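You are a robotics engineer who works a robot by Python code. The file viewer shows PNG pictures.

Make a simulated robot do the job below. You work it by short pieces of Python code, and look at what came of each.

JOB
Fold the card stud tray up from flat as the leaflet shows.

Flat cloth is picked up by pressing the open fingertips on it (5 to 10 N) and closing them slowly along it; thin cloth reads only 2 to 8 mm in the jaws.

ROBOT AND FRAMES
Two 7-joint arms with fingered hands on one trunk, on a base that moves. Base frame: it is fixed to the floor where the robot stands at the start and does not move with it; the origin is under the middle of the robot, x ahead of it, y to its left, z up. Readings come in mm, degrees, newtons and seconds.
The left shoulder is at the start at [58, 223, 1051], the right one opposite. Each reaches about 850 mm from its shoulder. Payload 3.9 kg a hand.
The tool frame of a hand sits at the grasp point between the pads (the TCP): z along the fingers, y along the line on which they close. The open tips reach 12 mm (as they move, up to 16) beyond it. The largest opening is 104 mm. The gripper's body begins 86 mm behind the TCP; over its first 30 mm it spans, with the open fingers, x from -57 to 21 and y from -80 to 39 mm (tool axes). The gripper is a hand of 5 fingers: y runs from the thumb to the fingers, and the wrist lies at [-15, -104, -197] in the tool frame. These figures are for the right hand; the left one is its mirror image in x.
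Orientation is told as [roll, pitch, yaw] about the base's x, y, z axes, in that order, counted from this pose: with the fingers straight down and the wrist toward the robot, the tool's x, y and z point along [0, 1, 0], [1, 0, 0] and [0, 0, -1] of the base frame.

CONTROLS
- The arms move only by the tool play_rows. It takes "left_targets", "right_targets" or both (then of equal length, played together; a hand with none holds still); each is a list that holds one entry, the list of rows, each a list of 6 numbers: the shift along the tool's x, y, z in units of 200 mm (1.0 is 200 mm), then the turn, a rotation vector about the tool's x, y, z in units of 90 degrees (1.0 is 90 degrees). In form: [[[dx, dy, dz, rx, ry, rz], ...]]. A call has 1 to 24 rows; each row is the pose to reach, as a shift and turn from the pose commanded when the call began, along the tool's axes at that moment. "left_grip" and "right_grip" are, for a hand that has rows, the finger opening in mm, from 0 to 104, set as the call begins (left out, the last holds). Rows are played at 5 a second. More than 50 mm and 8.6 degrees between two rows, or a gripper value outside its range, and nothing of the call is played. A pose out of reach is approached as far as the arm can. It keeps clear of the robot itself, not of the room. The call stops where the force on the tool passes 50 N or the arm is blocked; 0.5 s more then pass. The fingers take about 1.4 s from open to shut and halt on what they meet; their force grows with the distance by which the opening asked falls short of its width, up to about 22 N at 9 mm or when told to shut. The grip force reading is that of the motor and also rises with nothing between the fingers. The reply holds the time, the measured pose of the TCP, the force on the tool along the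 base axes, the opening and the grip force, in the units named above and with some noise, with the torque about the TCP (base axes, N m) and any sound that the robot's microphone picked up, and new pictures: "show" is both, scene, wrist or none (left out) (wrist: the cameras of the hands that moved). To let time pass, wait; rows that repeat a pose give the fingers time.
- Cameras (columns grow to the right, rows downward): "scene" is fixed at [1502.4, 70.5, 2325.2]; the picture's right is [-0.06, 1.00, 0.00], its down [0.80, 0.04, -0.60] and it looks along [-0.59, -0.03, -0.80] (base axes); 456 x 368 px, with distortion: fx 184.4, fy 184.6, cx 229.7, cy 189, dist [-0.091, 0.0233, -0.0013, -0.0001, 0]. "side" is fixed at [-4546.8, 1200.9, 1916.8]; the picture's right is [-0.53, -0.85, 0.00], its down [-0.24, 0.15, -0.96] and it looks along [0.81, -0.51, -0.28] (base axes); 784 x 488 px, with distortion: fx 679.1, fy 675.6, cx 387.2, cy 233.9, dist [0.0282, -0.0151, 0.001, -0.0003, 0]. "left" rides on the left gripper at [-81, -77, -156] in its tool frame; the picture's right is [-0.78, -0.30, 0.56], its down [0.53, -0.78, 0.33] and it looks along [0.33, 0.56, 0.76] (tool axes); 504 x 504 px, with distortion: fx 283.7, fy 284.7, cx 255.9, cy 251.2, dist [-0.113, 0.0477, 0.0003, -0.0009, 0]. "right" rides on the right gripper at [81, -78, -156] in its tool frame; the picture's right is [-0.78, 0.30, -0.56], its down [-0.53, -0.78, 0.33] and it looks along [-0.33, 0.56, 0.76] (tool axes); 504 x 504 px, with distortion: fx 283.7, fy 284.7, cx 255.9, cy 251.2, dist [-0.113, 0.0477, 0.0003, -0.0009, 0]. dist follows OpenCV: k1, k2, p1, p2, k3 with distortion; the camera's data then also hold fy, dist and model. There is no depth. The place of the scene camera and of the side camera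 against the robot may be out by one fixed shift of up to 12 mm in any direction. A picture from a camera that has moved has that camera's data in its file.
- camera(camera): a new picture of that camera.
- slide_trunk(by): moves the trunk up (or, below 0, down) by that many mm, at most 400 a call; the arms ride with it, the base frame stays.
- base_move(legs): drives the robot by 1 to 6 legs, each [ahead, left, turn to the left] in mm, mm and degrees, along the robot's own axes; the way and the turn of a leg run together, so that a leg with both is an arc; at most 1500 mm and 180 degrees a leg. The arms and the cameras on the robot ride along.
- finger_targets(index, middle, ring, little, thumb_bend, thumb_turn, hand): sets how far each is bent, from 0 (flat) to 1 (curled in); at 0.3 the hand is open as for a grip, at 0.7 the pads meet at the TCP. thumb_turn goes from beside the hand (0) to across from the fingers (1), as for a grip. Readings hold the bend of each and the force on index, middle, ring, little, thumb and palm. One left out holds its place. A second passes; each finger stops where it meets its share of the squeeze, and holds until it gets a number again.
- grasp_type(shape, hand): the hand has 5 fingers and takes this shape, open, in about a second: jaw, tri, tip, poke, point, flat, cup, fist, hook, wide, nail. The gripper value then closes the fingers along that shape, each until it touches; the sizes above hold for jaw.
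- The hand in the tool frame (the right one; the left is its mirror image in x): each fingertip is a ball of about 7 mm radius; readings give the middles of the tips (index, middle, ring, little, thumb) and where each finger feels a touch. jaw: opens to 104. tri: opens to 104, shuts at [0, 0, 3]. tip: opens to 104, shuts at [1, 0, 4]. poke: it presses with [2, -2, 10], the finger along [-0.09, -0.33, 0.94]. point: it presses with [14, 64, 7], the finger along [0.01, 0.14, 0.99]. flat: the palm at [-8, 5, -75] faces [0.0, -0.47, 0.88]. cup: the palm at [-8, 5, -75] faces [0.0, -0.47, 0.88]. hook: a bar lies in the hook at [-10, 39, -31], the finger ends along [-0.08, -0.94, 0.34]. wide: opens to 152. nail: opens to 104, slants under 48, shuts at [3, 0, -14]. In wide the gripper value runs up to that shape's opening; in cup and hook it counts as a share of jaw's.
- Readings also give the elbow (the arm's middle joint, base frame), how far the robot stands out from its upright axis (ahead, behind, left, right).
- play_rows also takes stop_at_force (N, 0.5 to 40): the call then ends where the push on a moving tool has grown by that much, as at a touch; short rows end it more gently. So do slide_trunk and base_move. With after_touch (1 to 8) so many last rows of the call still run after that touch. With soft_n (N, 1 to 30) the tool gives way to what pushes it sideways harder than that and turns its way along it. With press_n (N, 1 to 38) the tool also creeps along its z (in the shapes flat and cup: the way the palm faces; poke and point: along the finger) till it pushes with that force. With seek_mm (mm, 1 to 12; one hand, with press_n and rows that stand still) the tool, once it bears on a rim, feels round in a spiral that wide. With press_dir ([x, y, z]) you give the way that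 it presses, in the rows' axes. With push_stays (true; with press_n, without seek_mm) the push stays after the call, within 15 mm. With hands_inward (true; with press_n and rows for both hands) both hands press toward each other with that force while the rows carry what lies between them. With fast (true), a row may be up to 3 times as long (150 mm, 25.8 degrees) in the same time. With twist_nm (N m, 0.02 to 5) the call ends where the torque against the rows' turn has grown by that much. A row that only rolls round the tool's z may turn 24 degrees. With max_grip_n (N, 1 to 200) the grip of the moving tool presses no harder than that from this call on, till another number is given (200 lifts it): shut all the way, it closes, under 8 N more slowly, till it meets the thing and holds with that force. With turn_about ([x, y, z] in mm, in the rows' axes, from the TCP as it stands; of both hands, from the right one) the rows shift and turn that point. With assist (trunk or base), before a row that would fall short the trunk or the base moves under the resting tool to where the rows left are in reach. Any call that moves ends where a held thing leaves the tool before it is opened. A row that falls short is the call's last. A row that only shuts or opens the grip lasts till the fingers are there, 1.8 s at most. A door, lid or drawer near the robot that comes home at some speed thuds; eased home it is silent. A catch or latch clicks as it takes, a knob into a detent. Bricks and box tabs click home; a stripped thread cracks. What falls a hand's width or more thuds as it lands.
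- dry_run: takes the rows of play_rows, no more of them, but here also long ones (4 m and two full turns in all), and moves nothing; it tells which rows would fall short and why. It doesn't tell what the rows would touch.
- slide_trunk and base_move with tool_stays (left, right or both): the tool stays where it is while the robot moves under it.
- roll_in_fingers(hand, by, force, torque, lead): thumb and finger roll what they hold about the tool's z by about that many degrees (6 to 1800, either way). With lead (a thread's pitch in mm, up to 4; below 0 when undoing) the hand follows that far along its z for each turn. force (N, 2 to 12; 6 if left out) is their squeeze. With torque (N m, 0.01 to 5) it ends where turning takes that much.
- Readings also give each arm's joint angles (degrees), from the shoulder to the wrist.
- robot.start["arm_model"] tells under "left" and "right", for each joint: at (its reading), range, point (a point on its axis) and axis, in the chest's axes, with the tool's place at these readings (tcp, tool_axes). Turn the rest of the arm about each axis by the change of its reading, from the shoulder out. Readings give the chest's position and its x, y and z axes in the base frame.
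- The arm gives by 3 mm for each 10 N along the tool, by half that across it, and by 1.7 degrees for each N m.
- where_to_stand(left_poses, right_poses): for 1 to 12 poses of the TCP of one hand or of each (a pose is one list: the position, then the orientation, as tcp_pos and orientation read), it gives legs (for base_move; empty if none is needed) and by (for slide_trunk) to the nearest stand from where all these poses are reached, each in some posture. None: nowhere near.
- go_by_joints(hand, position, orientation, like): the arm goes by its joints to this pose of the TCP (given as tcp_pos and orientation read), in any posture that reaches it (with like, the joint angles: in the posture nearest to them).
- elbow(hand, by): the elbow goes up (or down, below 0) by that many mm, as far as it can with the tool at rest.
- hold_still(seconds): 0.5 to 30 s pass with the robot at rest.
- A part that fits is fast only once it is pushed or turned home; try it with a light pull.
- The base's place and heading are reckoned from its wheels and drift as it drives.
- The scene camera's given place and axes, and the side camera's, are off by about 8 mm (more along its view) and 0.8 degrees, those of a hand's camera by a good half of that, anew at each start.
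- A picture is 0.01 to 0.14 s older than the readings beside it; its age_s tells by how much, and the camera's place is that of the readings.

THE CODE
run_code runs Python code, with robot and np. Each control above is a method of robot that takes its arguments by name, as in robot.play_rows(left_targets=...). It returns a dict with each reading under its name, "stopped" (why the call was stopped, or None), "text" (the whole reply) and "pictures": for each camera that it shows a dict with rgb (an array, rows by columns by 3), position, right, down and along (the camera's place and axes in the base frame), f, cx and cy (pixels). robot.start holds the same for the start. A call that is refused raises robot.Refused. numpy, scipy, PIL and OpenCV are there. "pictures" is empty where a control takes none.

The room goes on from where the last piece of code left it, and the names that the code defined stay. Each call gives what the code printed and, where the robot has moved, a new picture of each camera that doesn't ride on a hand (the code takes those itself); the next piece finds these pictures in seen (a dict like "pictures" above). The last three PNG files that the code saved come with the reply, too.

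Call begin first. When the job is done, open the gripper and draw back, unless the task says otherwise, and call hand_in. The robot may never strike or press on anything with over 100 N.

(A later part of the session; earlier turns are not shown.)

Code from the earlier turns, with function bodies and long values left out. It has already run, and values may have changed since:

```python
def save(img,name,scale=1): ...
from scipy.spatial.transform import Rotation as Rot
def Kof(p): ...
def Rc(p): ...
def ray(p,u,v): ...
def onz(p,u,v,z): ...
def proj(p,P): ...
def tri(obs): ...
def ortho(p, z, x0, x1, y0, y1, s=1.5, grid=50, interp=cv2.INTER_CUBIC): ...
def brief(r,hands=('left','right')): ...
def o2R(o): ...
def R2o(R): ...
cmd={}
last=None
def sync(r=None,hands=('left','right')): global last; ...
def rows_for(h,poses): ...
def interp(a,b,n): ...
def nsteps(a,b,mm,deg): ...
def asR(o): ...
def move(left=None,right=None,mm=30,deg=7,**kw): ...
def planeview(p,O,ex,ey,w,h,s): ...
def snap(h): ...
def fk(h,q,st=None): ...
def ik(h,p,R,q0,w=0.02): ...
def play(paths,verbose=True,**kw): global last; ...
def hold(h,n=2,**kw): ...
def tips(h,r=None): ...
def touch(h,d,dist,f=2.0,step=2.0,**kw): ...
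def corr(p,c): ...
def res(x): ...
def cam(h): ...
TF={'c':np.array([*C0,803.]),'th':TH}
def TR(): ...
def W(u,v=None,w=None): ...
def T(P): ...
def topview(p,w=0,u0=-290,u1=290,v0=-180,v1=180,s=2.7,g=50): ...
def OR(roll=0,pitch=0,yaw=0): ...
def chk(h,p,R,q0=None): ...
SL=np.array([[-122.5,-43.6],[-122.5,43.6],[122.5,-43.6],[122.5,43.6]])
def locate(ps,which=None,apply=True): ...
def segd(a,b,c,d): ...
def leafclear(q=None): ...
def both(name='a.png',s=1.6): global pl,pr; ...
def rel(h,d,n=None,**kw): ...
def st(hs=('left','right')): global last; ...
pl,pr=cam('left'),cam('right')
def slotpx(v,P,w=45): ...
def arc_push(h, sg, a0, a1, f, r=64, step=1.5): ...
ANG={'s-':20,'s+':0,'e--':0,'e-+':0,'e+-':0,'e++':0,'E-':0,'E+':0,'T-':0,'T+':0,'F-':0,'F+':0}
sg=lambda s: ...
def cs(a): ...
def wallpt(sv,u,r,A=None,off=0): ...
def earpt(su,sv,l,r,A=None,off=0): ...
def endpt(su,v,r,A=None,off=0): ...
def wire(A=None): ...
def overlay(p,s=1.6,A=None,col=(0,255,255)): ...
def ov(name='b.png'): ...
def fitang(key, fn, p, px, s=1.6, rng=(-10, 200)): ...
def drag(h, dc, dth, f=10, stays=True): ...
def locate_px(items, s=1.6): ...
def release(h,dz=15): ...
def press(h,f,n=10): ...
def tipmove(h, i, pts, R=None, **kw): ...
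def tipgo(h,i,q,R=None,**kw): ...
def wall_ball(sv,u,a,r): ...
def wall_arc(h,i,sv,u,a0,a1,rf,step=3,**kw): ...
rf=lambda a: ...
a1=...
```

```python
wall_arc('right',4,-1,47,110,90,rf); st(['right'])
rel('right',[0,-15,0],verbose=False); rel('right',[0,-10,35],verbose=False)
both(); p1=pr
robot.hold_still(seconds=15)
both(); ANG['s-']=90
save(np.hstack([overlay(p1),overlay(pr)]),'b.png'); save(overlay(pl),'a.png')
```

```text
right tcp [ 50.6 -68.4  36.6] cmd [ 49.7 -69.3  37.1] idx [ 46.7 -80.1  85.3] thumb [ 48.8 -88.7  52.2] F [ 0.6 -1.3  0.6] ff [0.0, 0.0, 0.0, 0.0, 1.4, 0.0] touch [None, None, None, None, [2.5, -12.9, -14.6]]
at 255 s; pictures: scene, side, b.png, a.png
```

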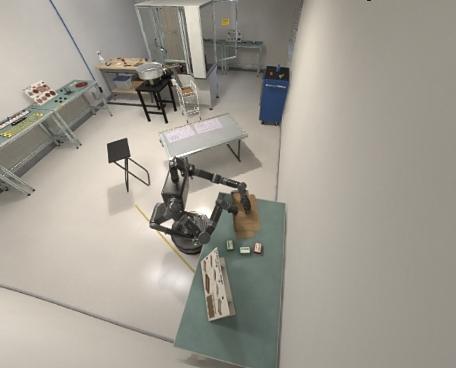

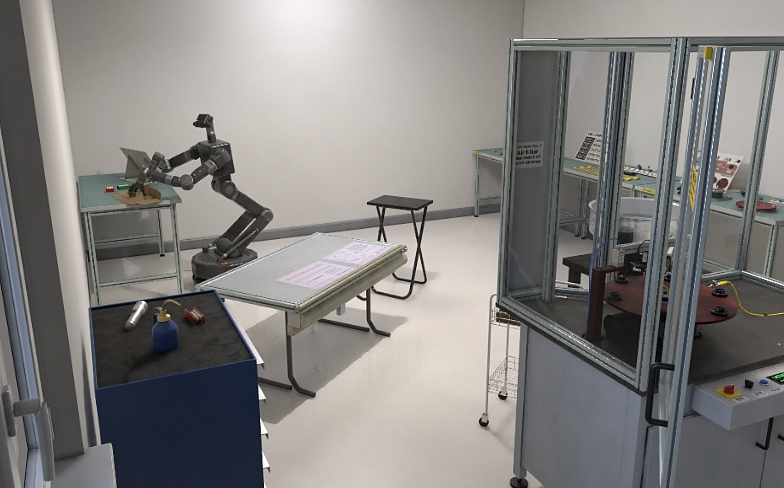

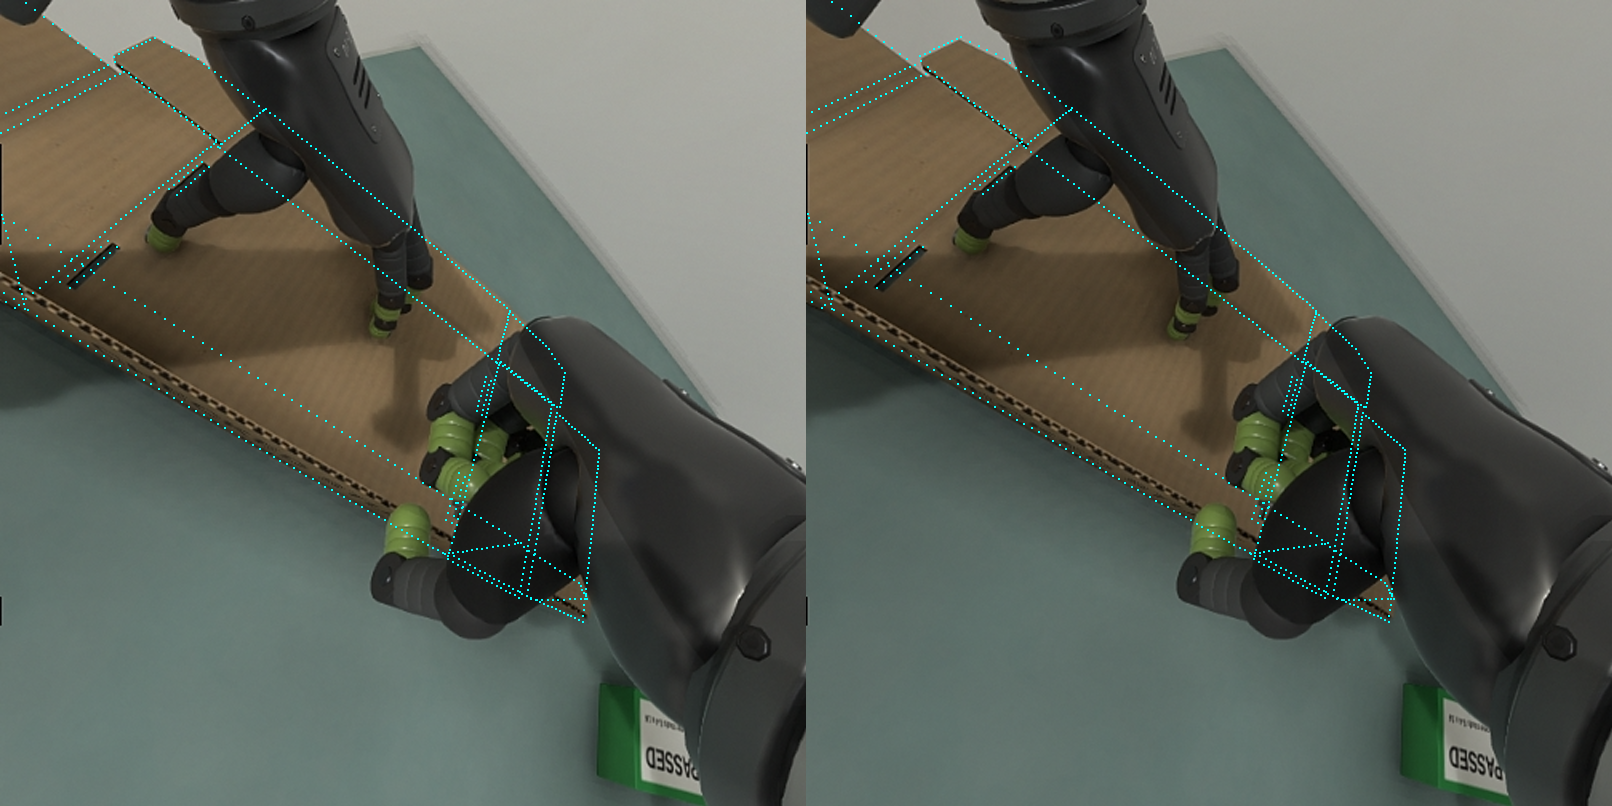

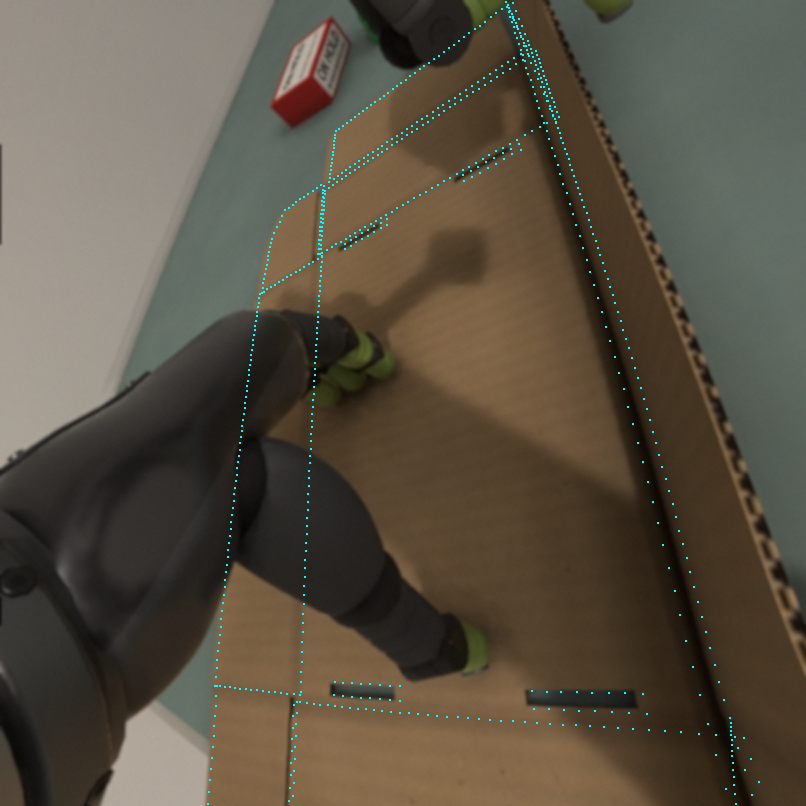

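```python
edgeA=lambda sv:(lambda A:(wallpt(sv,-126,64,A,1.5),wallpt(sv,126,64,A,1.5)))
print(fitang('s-',edgeA(-1),pr,(1060-806,428)),fitang('s-',edgeA(-1),p1,(254,428)),fitang('s-',edgeA(-1),pl,(712,400)))
```

```text
[(np.float64(75.0), np.float64(1.1))] [(np.float64(75.0), np.float64(1.0))] [(np.float64(77.5), np.float64(1.9))]
at 255 s; pictures: none, as the robot has not moved
```

```python
sync(hands=('right',))
tipgo('right',4,wall_ball(-1,52,62,55),verbose=False)
rf=lambda a:55
wall_arc('right',4,-1,52,62,105,rf); st(['right'])
wall_arc('right',4,-1,52,105,126,rf); st(['right'])
both(); ANG['s-']=125; ov('a.png')
wall_arc('right',4,-1,52,126,76,rf); st(['right'])
rel('right',[0,-5,30],verbose=False)
both(); ANG['s-']=88; ov()
```

```text
right tcp [ 52.8 -58.1  39.5] cmd [ 53.7 -56.1  40.1] idx [ 48.4 -70.5  88.9] thumb [ 50.2 -78.7  53.5] F [-0.6 -3.5 -0.2] ff [0.0, 0.0, 0.0, 0.0, 3.4, 0.0] touch [None, None, None, None, [0.1, -14.6, -8.0]]
right tcp [ 53.7 -37.5  36.4] cmd [ 54.6 -36.3  36.3] idx [ 49.2 -49.9  85.8] thumb [ 51.  -58.1  50.4] F [ 0.  -5.6  1.6] ff [0.1, 0.0, 0.0, 0.0, 4.8, 0.0] touch [None, None, None, None, [-1.1, -16.9, -6.6]]
right tcp [ 54.  -83.5  36.6] cmd [ 54.6 -83.5  36.8] idx [ 49.6 -95.8  86. ] thumb [  52.6 -103.    52. ] F [ 0.1  0.  -0.1] ff [0.0, 0.0, 0.0, 0.0, 0.1, 0.0] touch None
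at 267 s; pictures: scene, side, a.png, b.png
```

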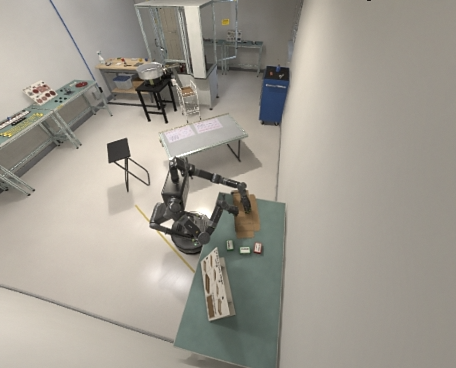

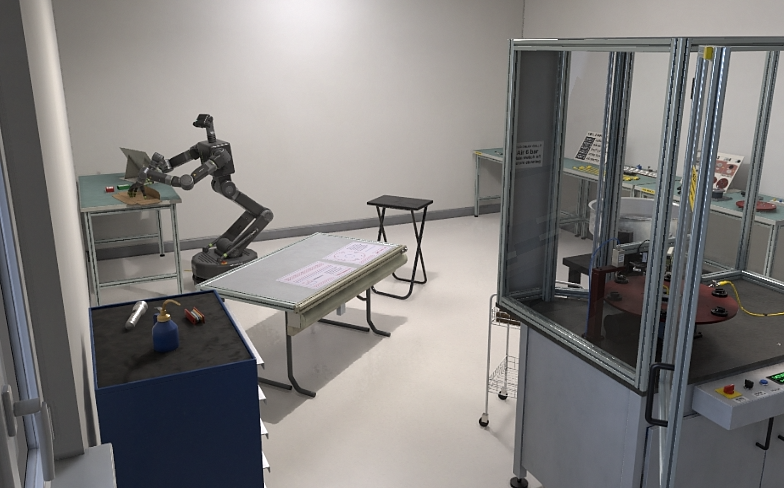

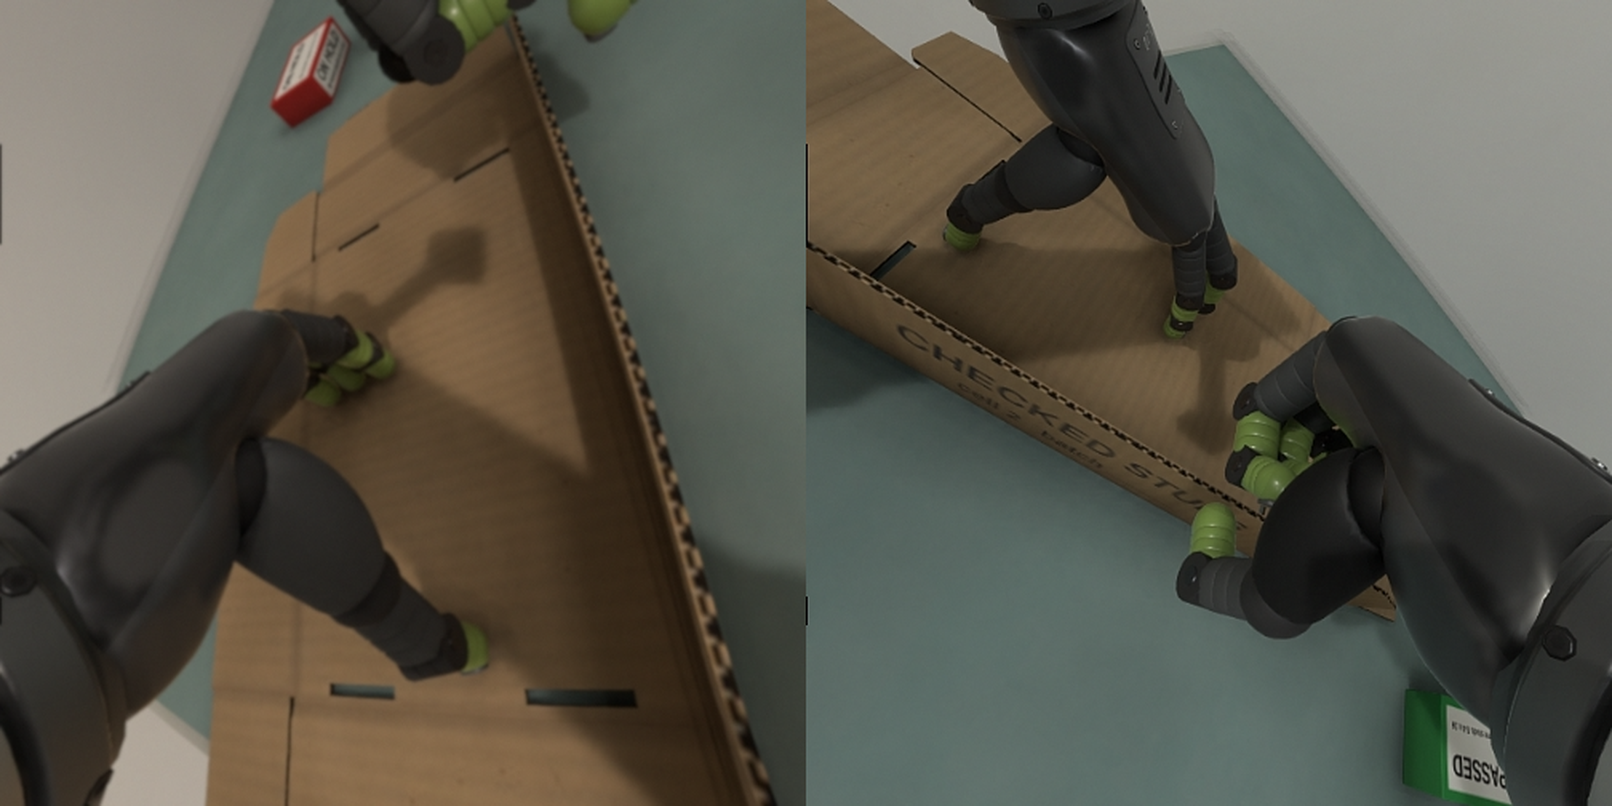

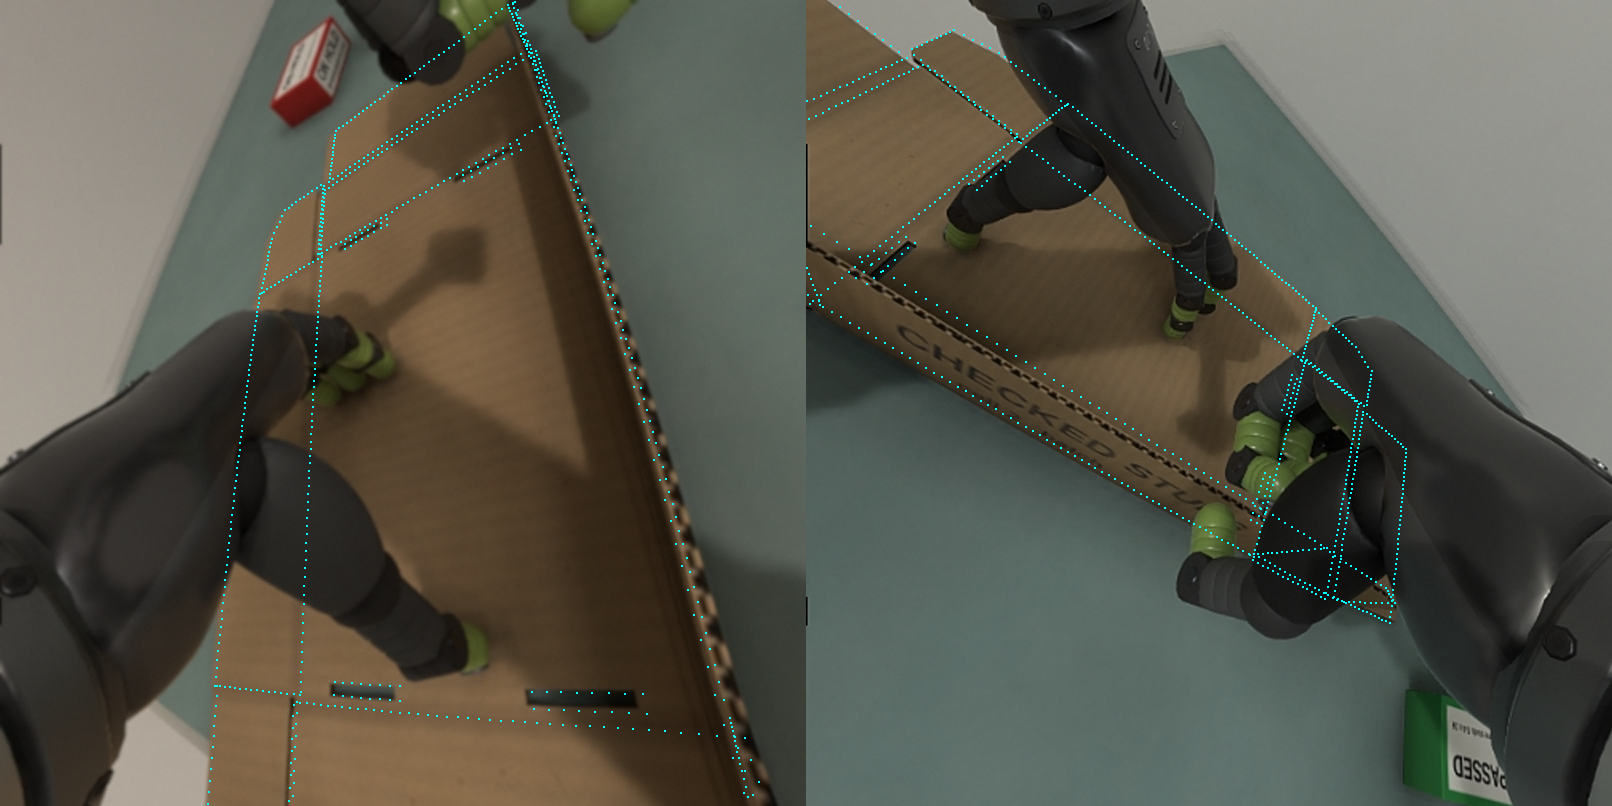

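```python
print(fitang('s-',edgeA(-1),pr,(1060-806,393)),fitang('s-',edgeA(-1),pl,(646,400)))
tipgo('right',4,wall_ball(-1,52,76,55),verbose=False)
wall_arc('right',4,-1,52,76,131,rf); st(['right'])
wall_arc('right',4,-1,52,131,80,rf)
rel('right',[0,-5,30],verbose=False)
both(); ANG['s-']=89; ov()
robot.grasp_type(shape='nail',hand='right'); r=hold('right',6,right_grip=22); print(r['right_fingertips'])
for q in ([50,150,-8],[50,130,-8],[50,60,40]):
    for pitch in (0,-10): print(q,pitch,chk('right',W(q),OR(0,pitch,90)))
```

```text
[(np.float64(86.5), np.float64(0.3))] [(np.float64(88.0), np.float64(0.6))]
right tcp [ 52.1 -34.7  33.2] cmd [ 53.4 -33.   32.7] idx [ 47.7 -47.1  82.6] thumb [ 49.2 -56.2  46.7] F [ 0.6 -5.5  1.4] ff [0.1, 0.0, 0.0, 0.0, 5.0, 0.0] touch [None, None, None, None, [-1.1, -16.3, -5.8]]
[[2.9, 18.0, -14.1], [-8.7, -3.5, -47.5], [-25.4, -6.9, -55.9], [-37.2, -8.4, -62.7], [1.9, -19.2, -15.2]]
[50, 150, -8] 0 (array([ 84.,  -6., -53.,  10.,  42., -48.,  13.]), np.float64(0.7), array([ 704., -115., 1036.]))
[50, 150, -8] -10 (array([ 75.,   7., -60.,  41.,  32., -48.,  33.]), np.float64(0.0), array([ 778., -120.,  981.]))
[50, 130, -8] 0 (array([ 78.,   4., -57.,  35.,  39., -57.,  25.]), np.float64(0.0), array([ 762., -116.,  997.]))
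[50, 130, -8] -10 (array([ 72.,  11., -61.,  52.,  30., -53.,  38.]), np.float64(0.0), array([ 804., -126.,  968.]))
[50, 60, 40] 0 (array([ 73.,  18., -57.,  71.,  37., -75.,  38.]), np.float64(0.0), array([ 841., -128.,  976.]))
[50, 60, 40] -10 (array([ 69.,  22., -59.,  80.,  28., -69.,  46.]), np.float64(0.0), array([ 865., -142.,  958.]))
at 282 s; pictures: scene, side, a.png, b.png
```

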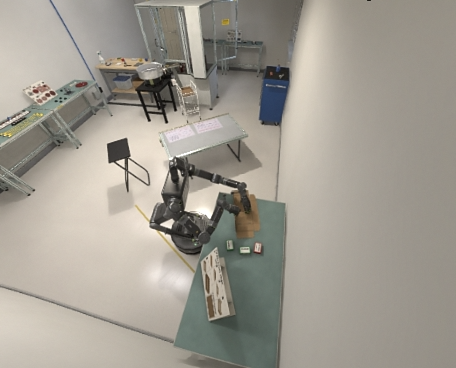

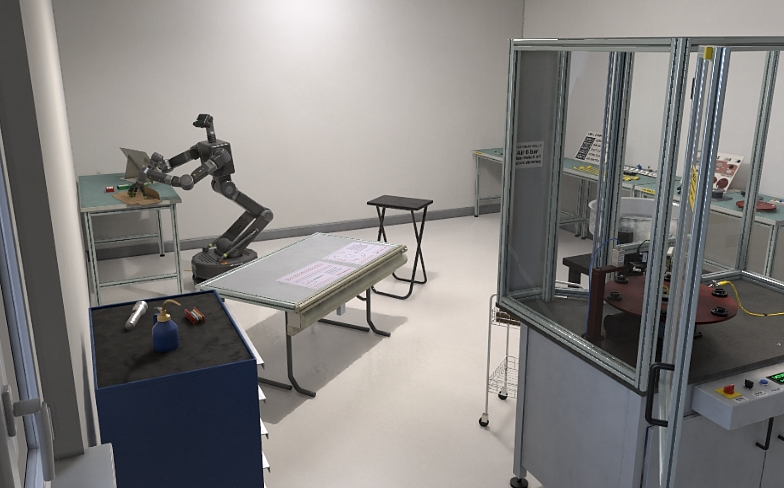

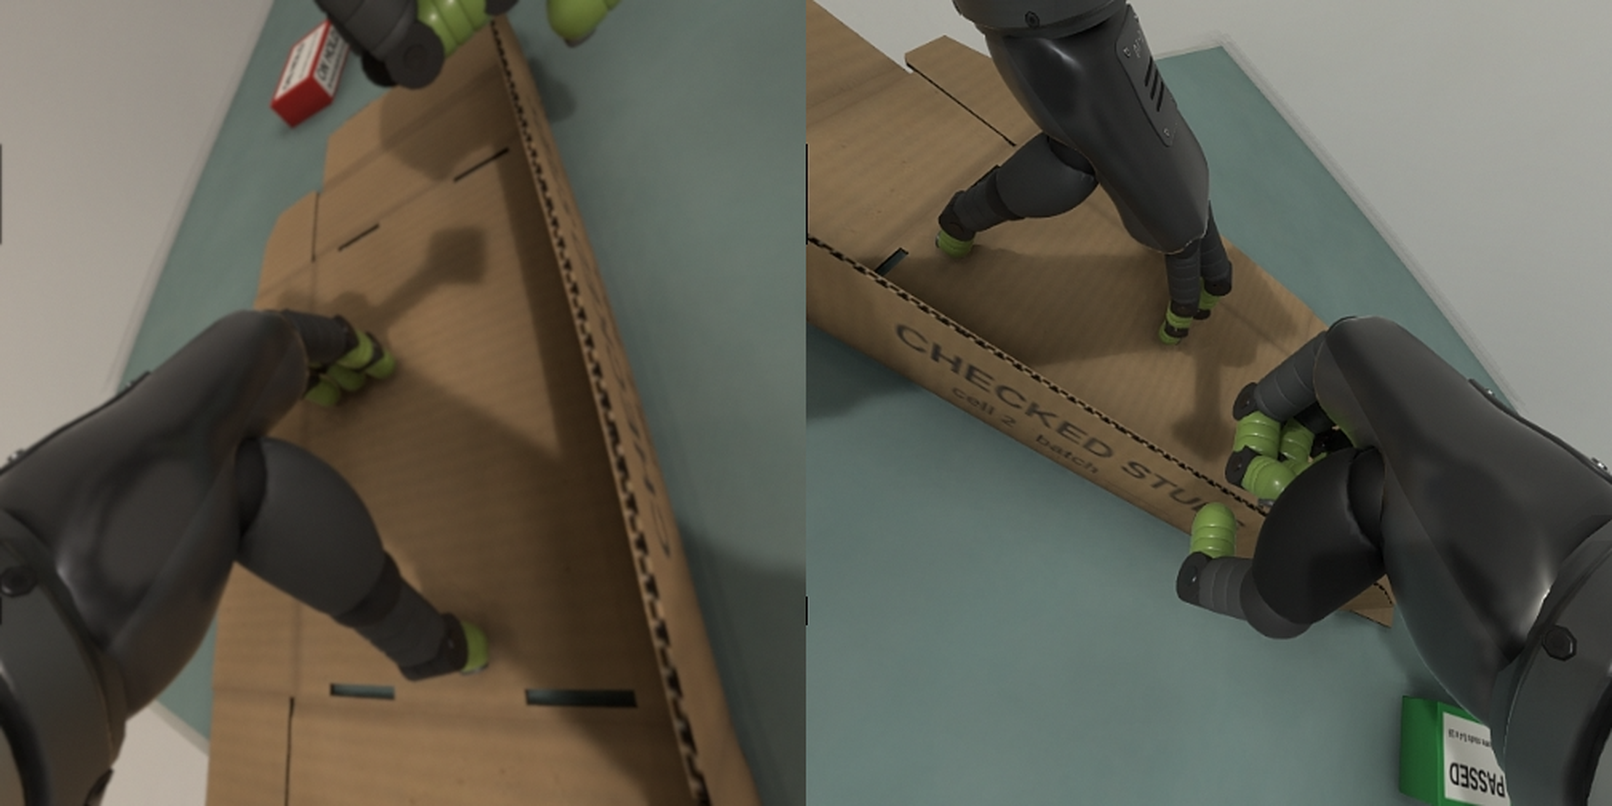

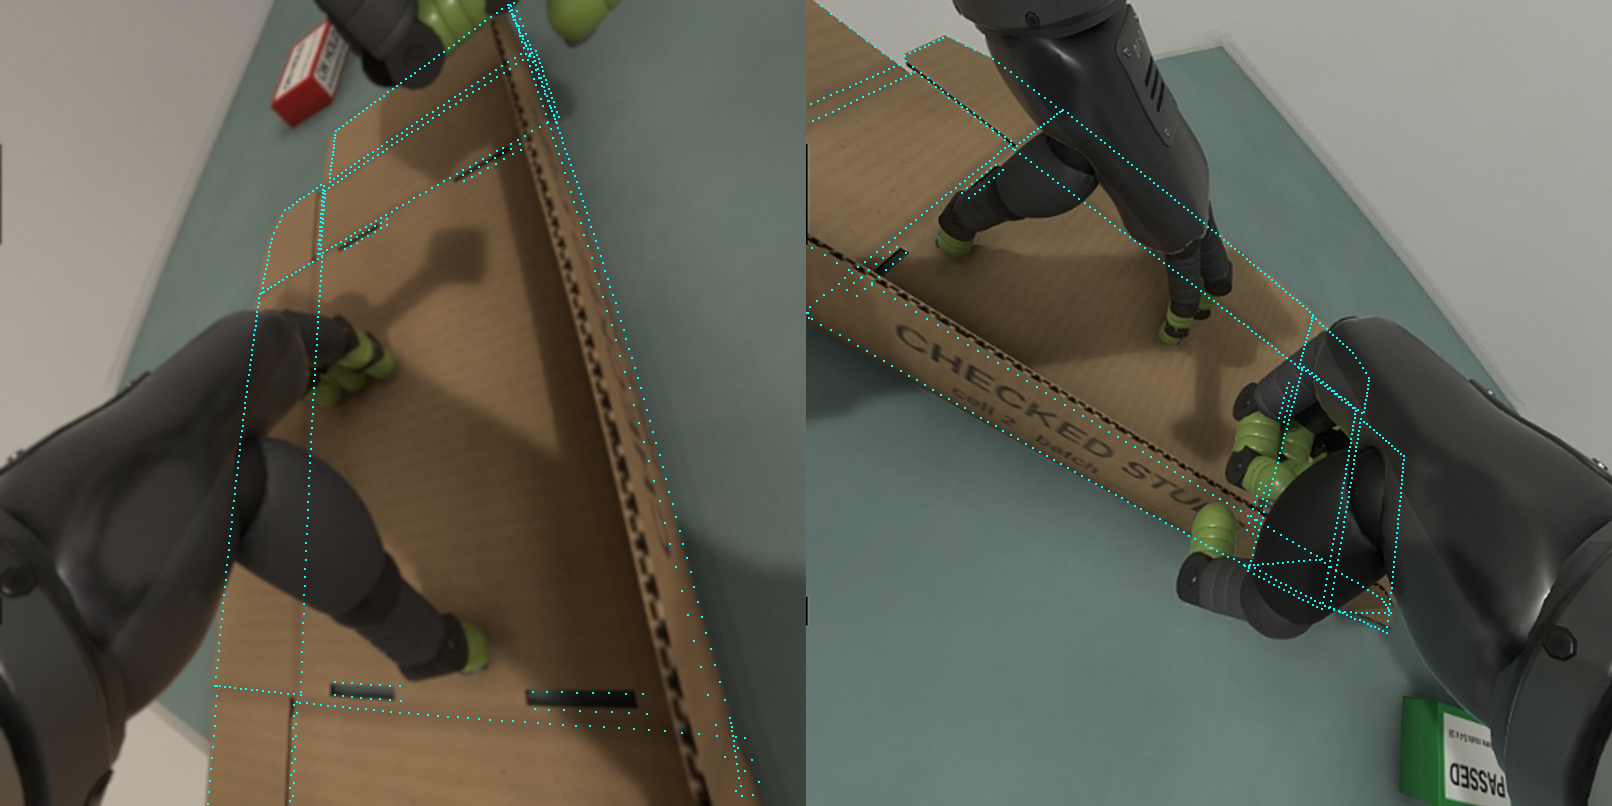

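```python
print(fitang('s-',edgeA(-1),pr,(1060-806,385)),fitang('s-',edgeA(-1),pl,(603,400)))
ANG['s-']=92
rel('right',[60,30,50],verbose=False)
release('left',10); sync()
move(left=(W(-30,-50,14),OR(0,-0.5,2.6)),verbose=False); r=st(['left'])
def carry(h,dc,dth,step=5):
    p,R=cmd[h]; c=TF['c'].copy(); n=int(np.ceil(max(np.linalg.norm(dc)/step,abs(dth)/1.5,2))); P=[]
    for k in range(1,n+1):
        Q=Rot.from_euler('z',dth*k/n,degrees=True).as_matrix(); P.append((c+np.array([*dc,0])*k/n+Q@(p-c),Q@R))
    r=play({h:P},verbose=False); TF['c']=c+[*dc,0]; TF['th']+=dth; return r
move(left=(W(-30,-72,14),OR(0,-0.5,2.6)),mm=4,verbose=False); r=st(['left'])
carry('left',[0,-45],-6); st(['left'])
move(left=(W(-40,-30,30),OR(0,-0.5,10)),verbose=False)
both(); ov()
```

```text
[(np.float64(96.0), np.float64(0.9))] [(np.float64(95.5), np.float64(0.4))]
t 286.4 stopped: stopped in row 2 (left hand): the held thing left the tool; the commanded pose is now the measured one
  left [522.3 120.8 810.3] [ 0.1 -0.4 27. ] F [-0.8 -0.4  2.5] open 117.0 ff [0.1, 2.2, 0.1, 0.0, 0.0, 0.1]
   >> left_touch: [-, [8.9, 68.4, 8.3], -, -, -]
left tcp [-40.9   8.6   7.2] cmd [-41.1   8.9   7.3] idx [23.4 22.8  8.2] thumb [-104.3  -11.7    9.1] F [-0.   0.3  2. ] ff [0.0, 2.1, 0.0, 0.0, 0.1, 0.0] touch [None, [9.0, 69.7, 7.5], None, None, None]
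left tcp [-29.  -72.3  13.2] cmd [-30. -72.  14.] idx [ 36.8 -75.2  13.9] thumb [-95.4 -75.7  15.4] F [0.2 0.3 0. ] ff [0.1, 0.1, 0.0, 0.0, 0.0, 0.0] touch None
left tcp [-30.8 -71.1  13.2] cmd [-30. -72.  14.] idx [ 34.4 -73.6  14.1] thumb [-97.2 -74.4  15.1] F [ 0.2  0.1 -0.3] ff [0.0, 0.0, 0.0, 0.0, 0.1, 0.0] touch None
at 296 s; pictures: scene, side, a.png, b.png
```

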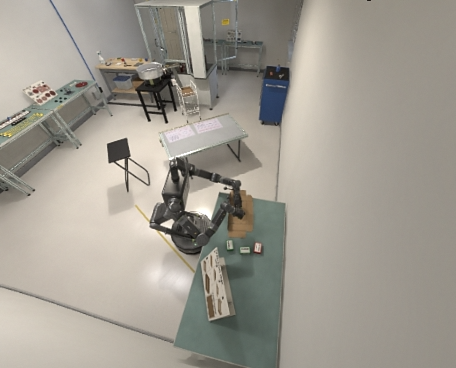

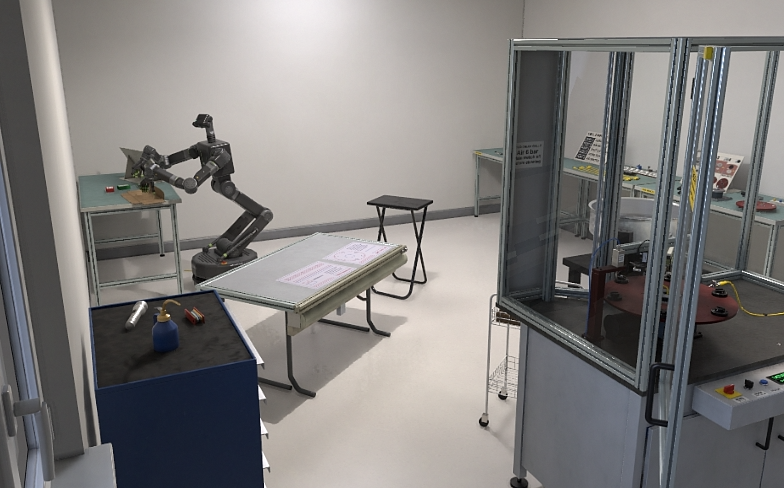

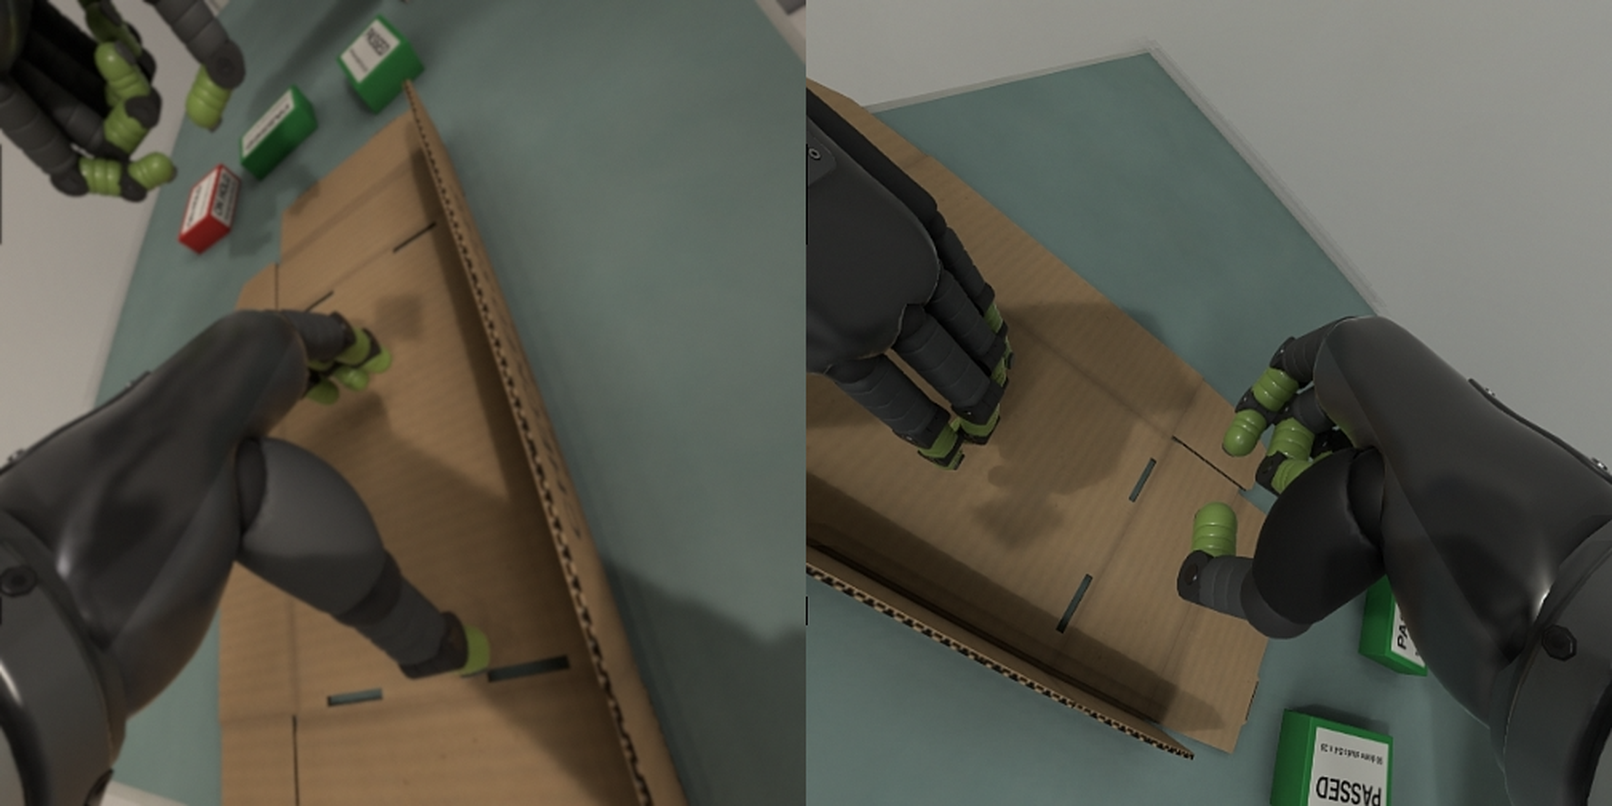

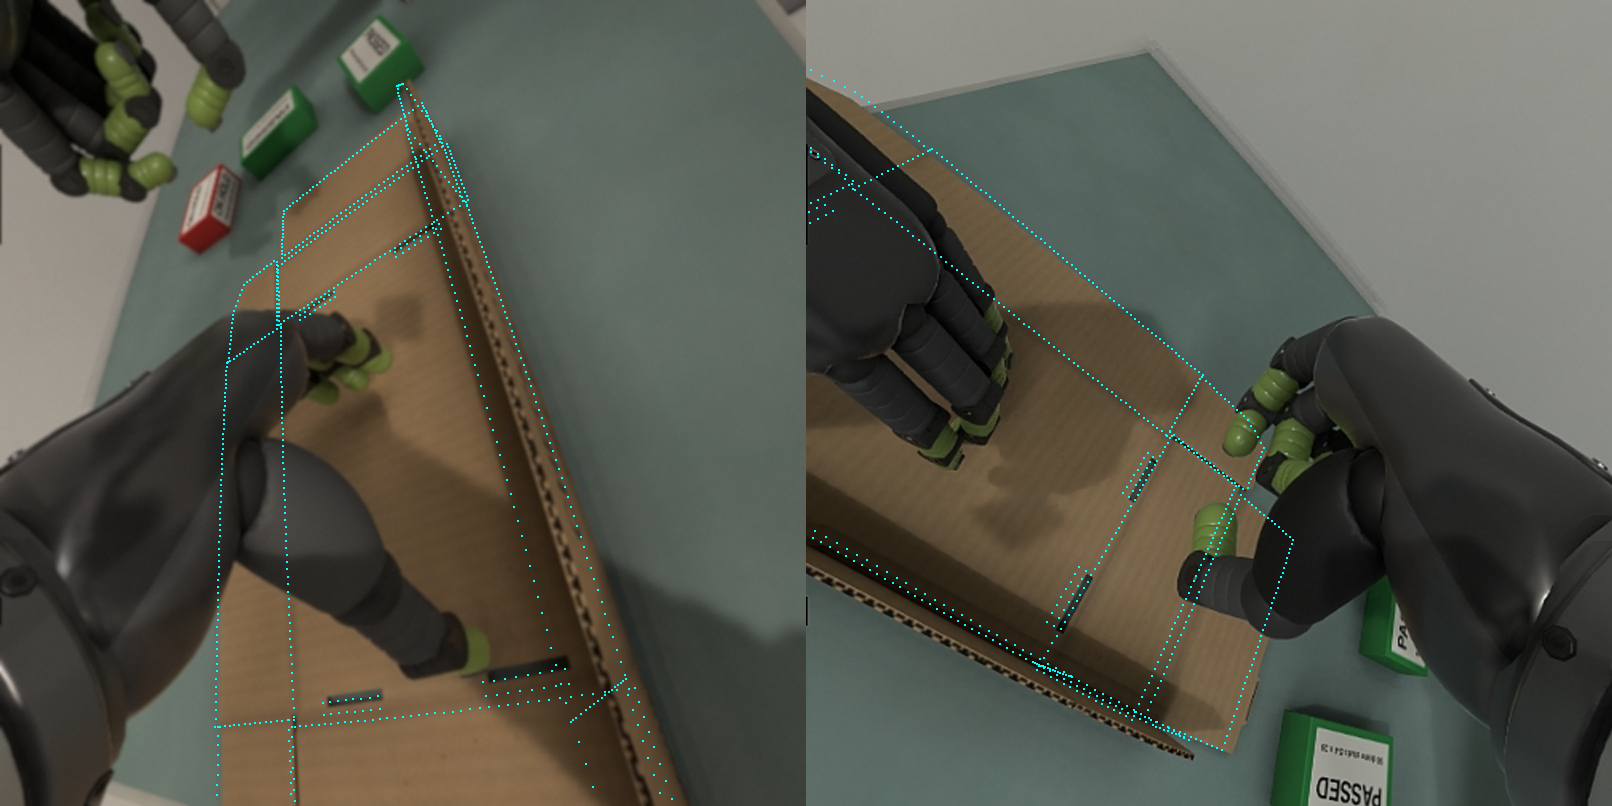

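```python
locate_px([(pl,SL[0],(528,668)),(pl,SL[1],(355,697)),(pl,SL[2],(414,237)),(pr,SL[2],(1075,602)),(pr,SL[3],(1142,479))])
print(fitang('s-',edgeA(-1),pr,(1000-806,667)),fitang('s-',edgeA(-1),pl,(517,400)),fitang('s-',edgeA(-1),pl,(618,720)))
```

```text
tray [568.8  71.9] 3.95 res [0.4 0.6 1.8 1.5 1.1]
[(np.float64(85.5), np.float64(0.5))] [(np.float64(86.5), np.float64(1.3))] []
at 296 s; pictures: none, as the robot has not moved
```

```python
ANG['s-']=86
sync()
move(left=(W(-42,-32,14),OR(0,-0.5,8)),verbose=False); press('left',20,14)
r=robot.finger_targets(thumb_bend=1.0,hand='right'); last=r; print(r['right_fingertips'],r['right_bend'])
tipgo('right',0,[60,158,90],OR(0,0,90),verbose=False)
tipgo('right',0,[60,158,14],verbose=False); st(['right']); print(last['right_joint angles'])
r=touch('right',[0,0,-1],14,1.5,1.0,verbose=False); st()
both(); ov('a.png')
```

```text
left tcp [-42.1 -31.4   5.7] cmd [-42.  -31.6   5.7] idx [ 23.  -28.1   7.6] thumb [-108.8  -40.     7.4] F [-2.3 -2.6 19.8] ff [0.0, 10.3, 0.1, 0.0, 9.6, 0.0] touch [None, [7.8, 69.1, 7.7], None, None, [-3.2, -72.5, 3.4]]
[[2.2, 28.4, -10.7], [-8.7, -0.8, -46.0], [-25.4, -6.9, -55.9], [-37.2, -8.4, -62.7], [3.6, 20.0, -13.1]] [0.62, 0.92, 0.95, 0.96, 0.85, 1.0]
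right tcp [ 61.5 127.2   2.1] cmd [ 62.2 129.6   3.3] idx [ 59.3 155.6  12.9] thumb [ 57.9 147.2  15.3] F [-0.1 -0.   0.1] ff [0.1, 0.0, 0.0, 0.0, 0.0, 0.0] touch None
[70.4, 17.1, -57.2, 65.9, 33.1, -71.0, 41.1]
t 310.2 stopped: stopped in row 14 (right hand): the force on the tool changed by as much as was asked; the commanded pose now lies on the row's line, as far along as the tool got
  right [621.4 204.8 797.1] [ 0.1 -0.2 94.1] F [-0.8 -0.4 -0.3] open 0.0 ff [0.0, 0.1, 0.0, 0.0, 0.1, 0.1]
   >> left_touch: [-, [8.2, 68.7, 7.0], -, -, [-3.7, -71.7, 2.8]]
left tcp [-43.2 -31.    6.4] cmd [-42.  -31.6   5.7] idx [ 21.9 -28.    8.3] thumb [-108.1  -40.4    8.4] F [-2.2 -1.5 21.1] ff [0.0, 11.7, 0.1, 0.0, 9.9, 0.1] touch [None, [8.4, 71.3, 7.6], None, None, [-3.3, -71.8, 3.9]]
right tcp [ 60.  130.3  -4.2] cmd [ 61.6 128.9  -5.9] idx [ 57.8 158.7   6.7] thumb [ 56.4 150.3   9. ] F [-0.2  0.  -0.1] ff [0.0, 0.0, 0.1, 0.0, 0.0, 0.0] touch None
at 311 s; pictures: scene, side, a.png
```

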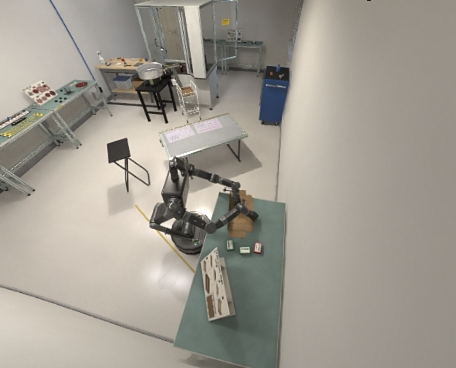

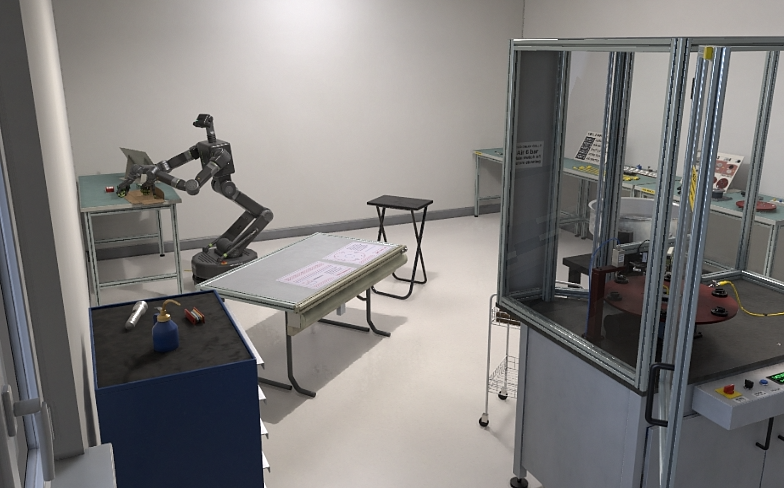

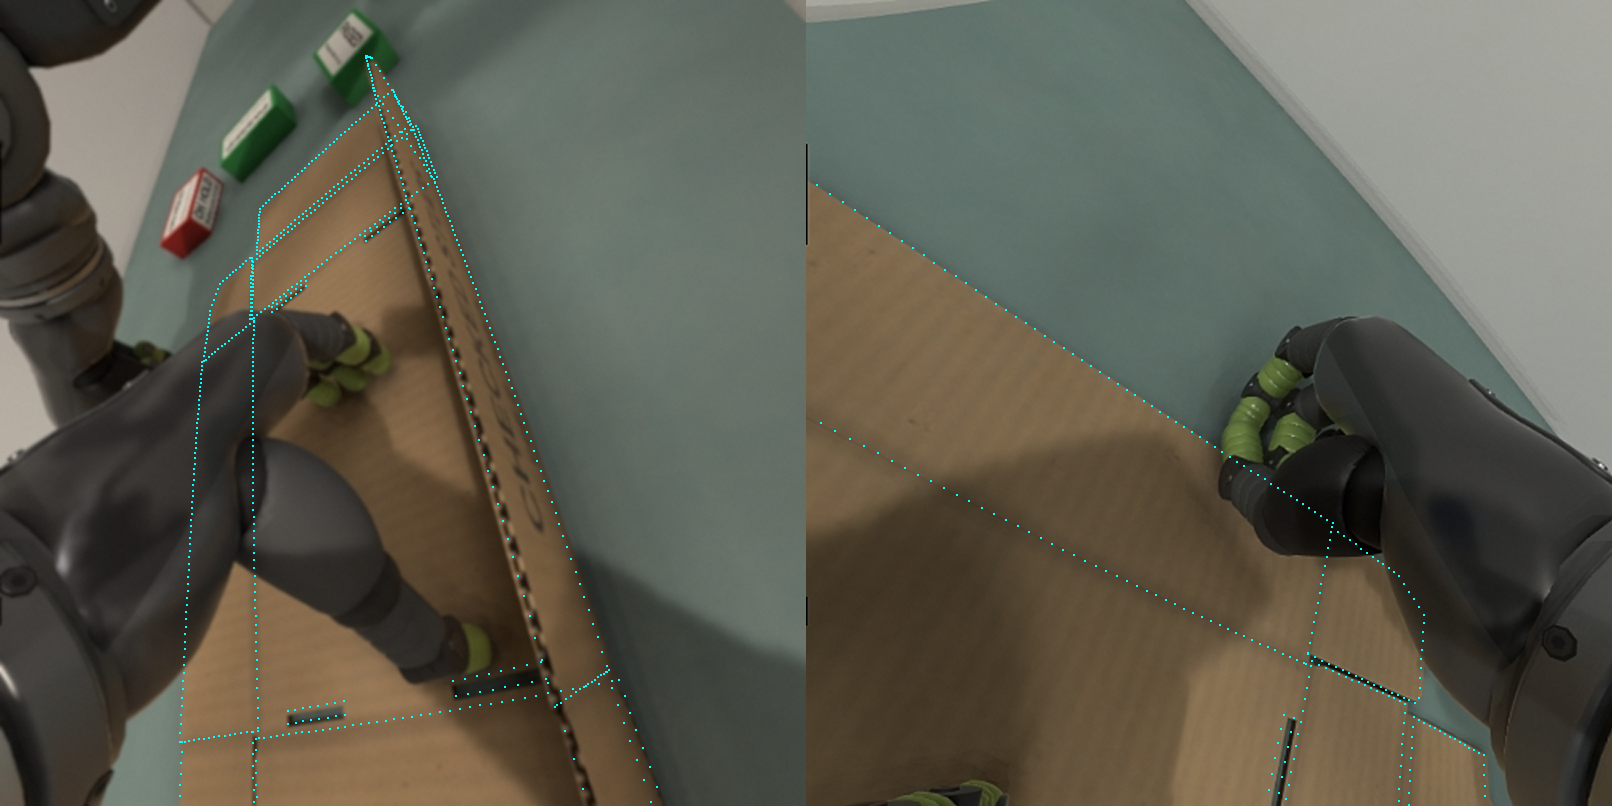

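```python
rel('right',[0,0,45],verbose=False)
robot.grasp_type(shape='nail',hand='right'); r=hold('right',7,right_grip=22); print(r['right_fingertips'],r['right_bend'])
r=robot.finger_targets(thumb_bend=0.0,hand='right'); r=robot.hold_still(seconds=0.5); last=r; print(r['right_fingertips'],r['right_bend'])
r=robot.finger_targets(thumb_turn=0.6,hand='right'); r=robot.hold_still(seconds=0.5); last=r; print(r['right_fingertips'],r['right_bend'])
both()
```

```text
[[1.7, 17.6, -13.7], [-8.1, -4.0, -46.8], [-25.4, -7.4, -54.6], [-36.1, -8.2, -62.1], [2.2, -18.6, -15.3]] [0.72, 0.93, 0.95, 0.96, 0.5, 1.0]
[[1.7, 17.6, -13.7], [-8.1, -4.0, -46.8], [-25.4, -7.4, -54.6], [-36.1, -8.2, -62.1], [-14.9, -72.3, -7.1]] [0.72, 0.93, 0.95, 0.96, 0.04, 1.0]
[[1.7, 17.6, -13.7], [-8.1, -4.0, -46.8], [-25.4, -7.4, -54.6], [-36.1, -8.2, -62.1], [40.4, -79.5, -13.8]] [0.72, 0.93, 0.95, 0.96, 0.0, 0.73]
at 320 s; pictures: scene, side, a.png
```

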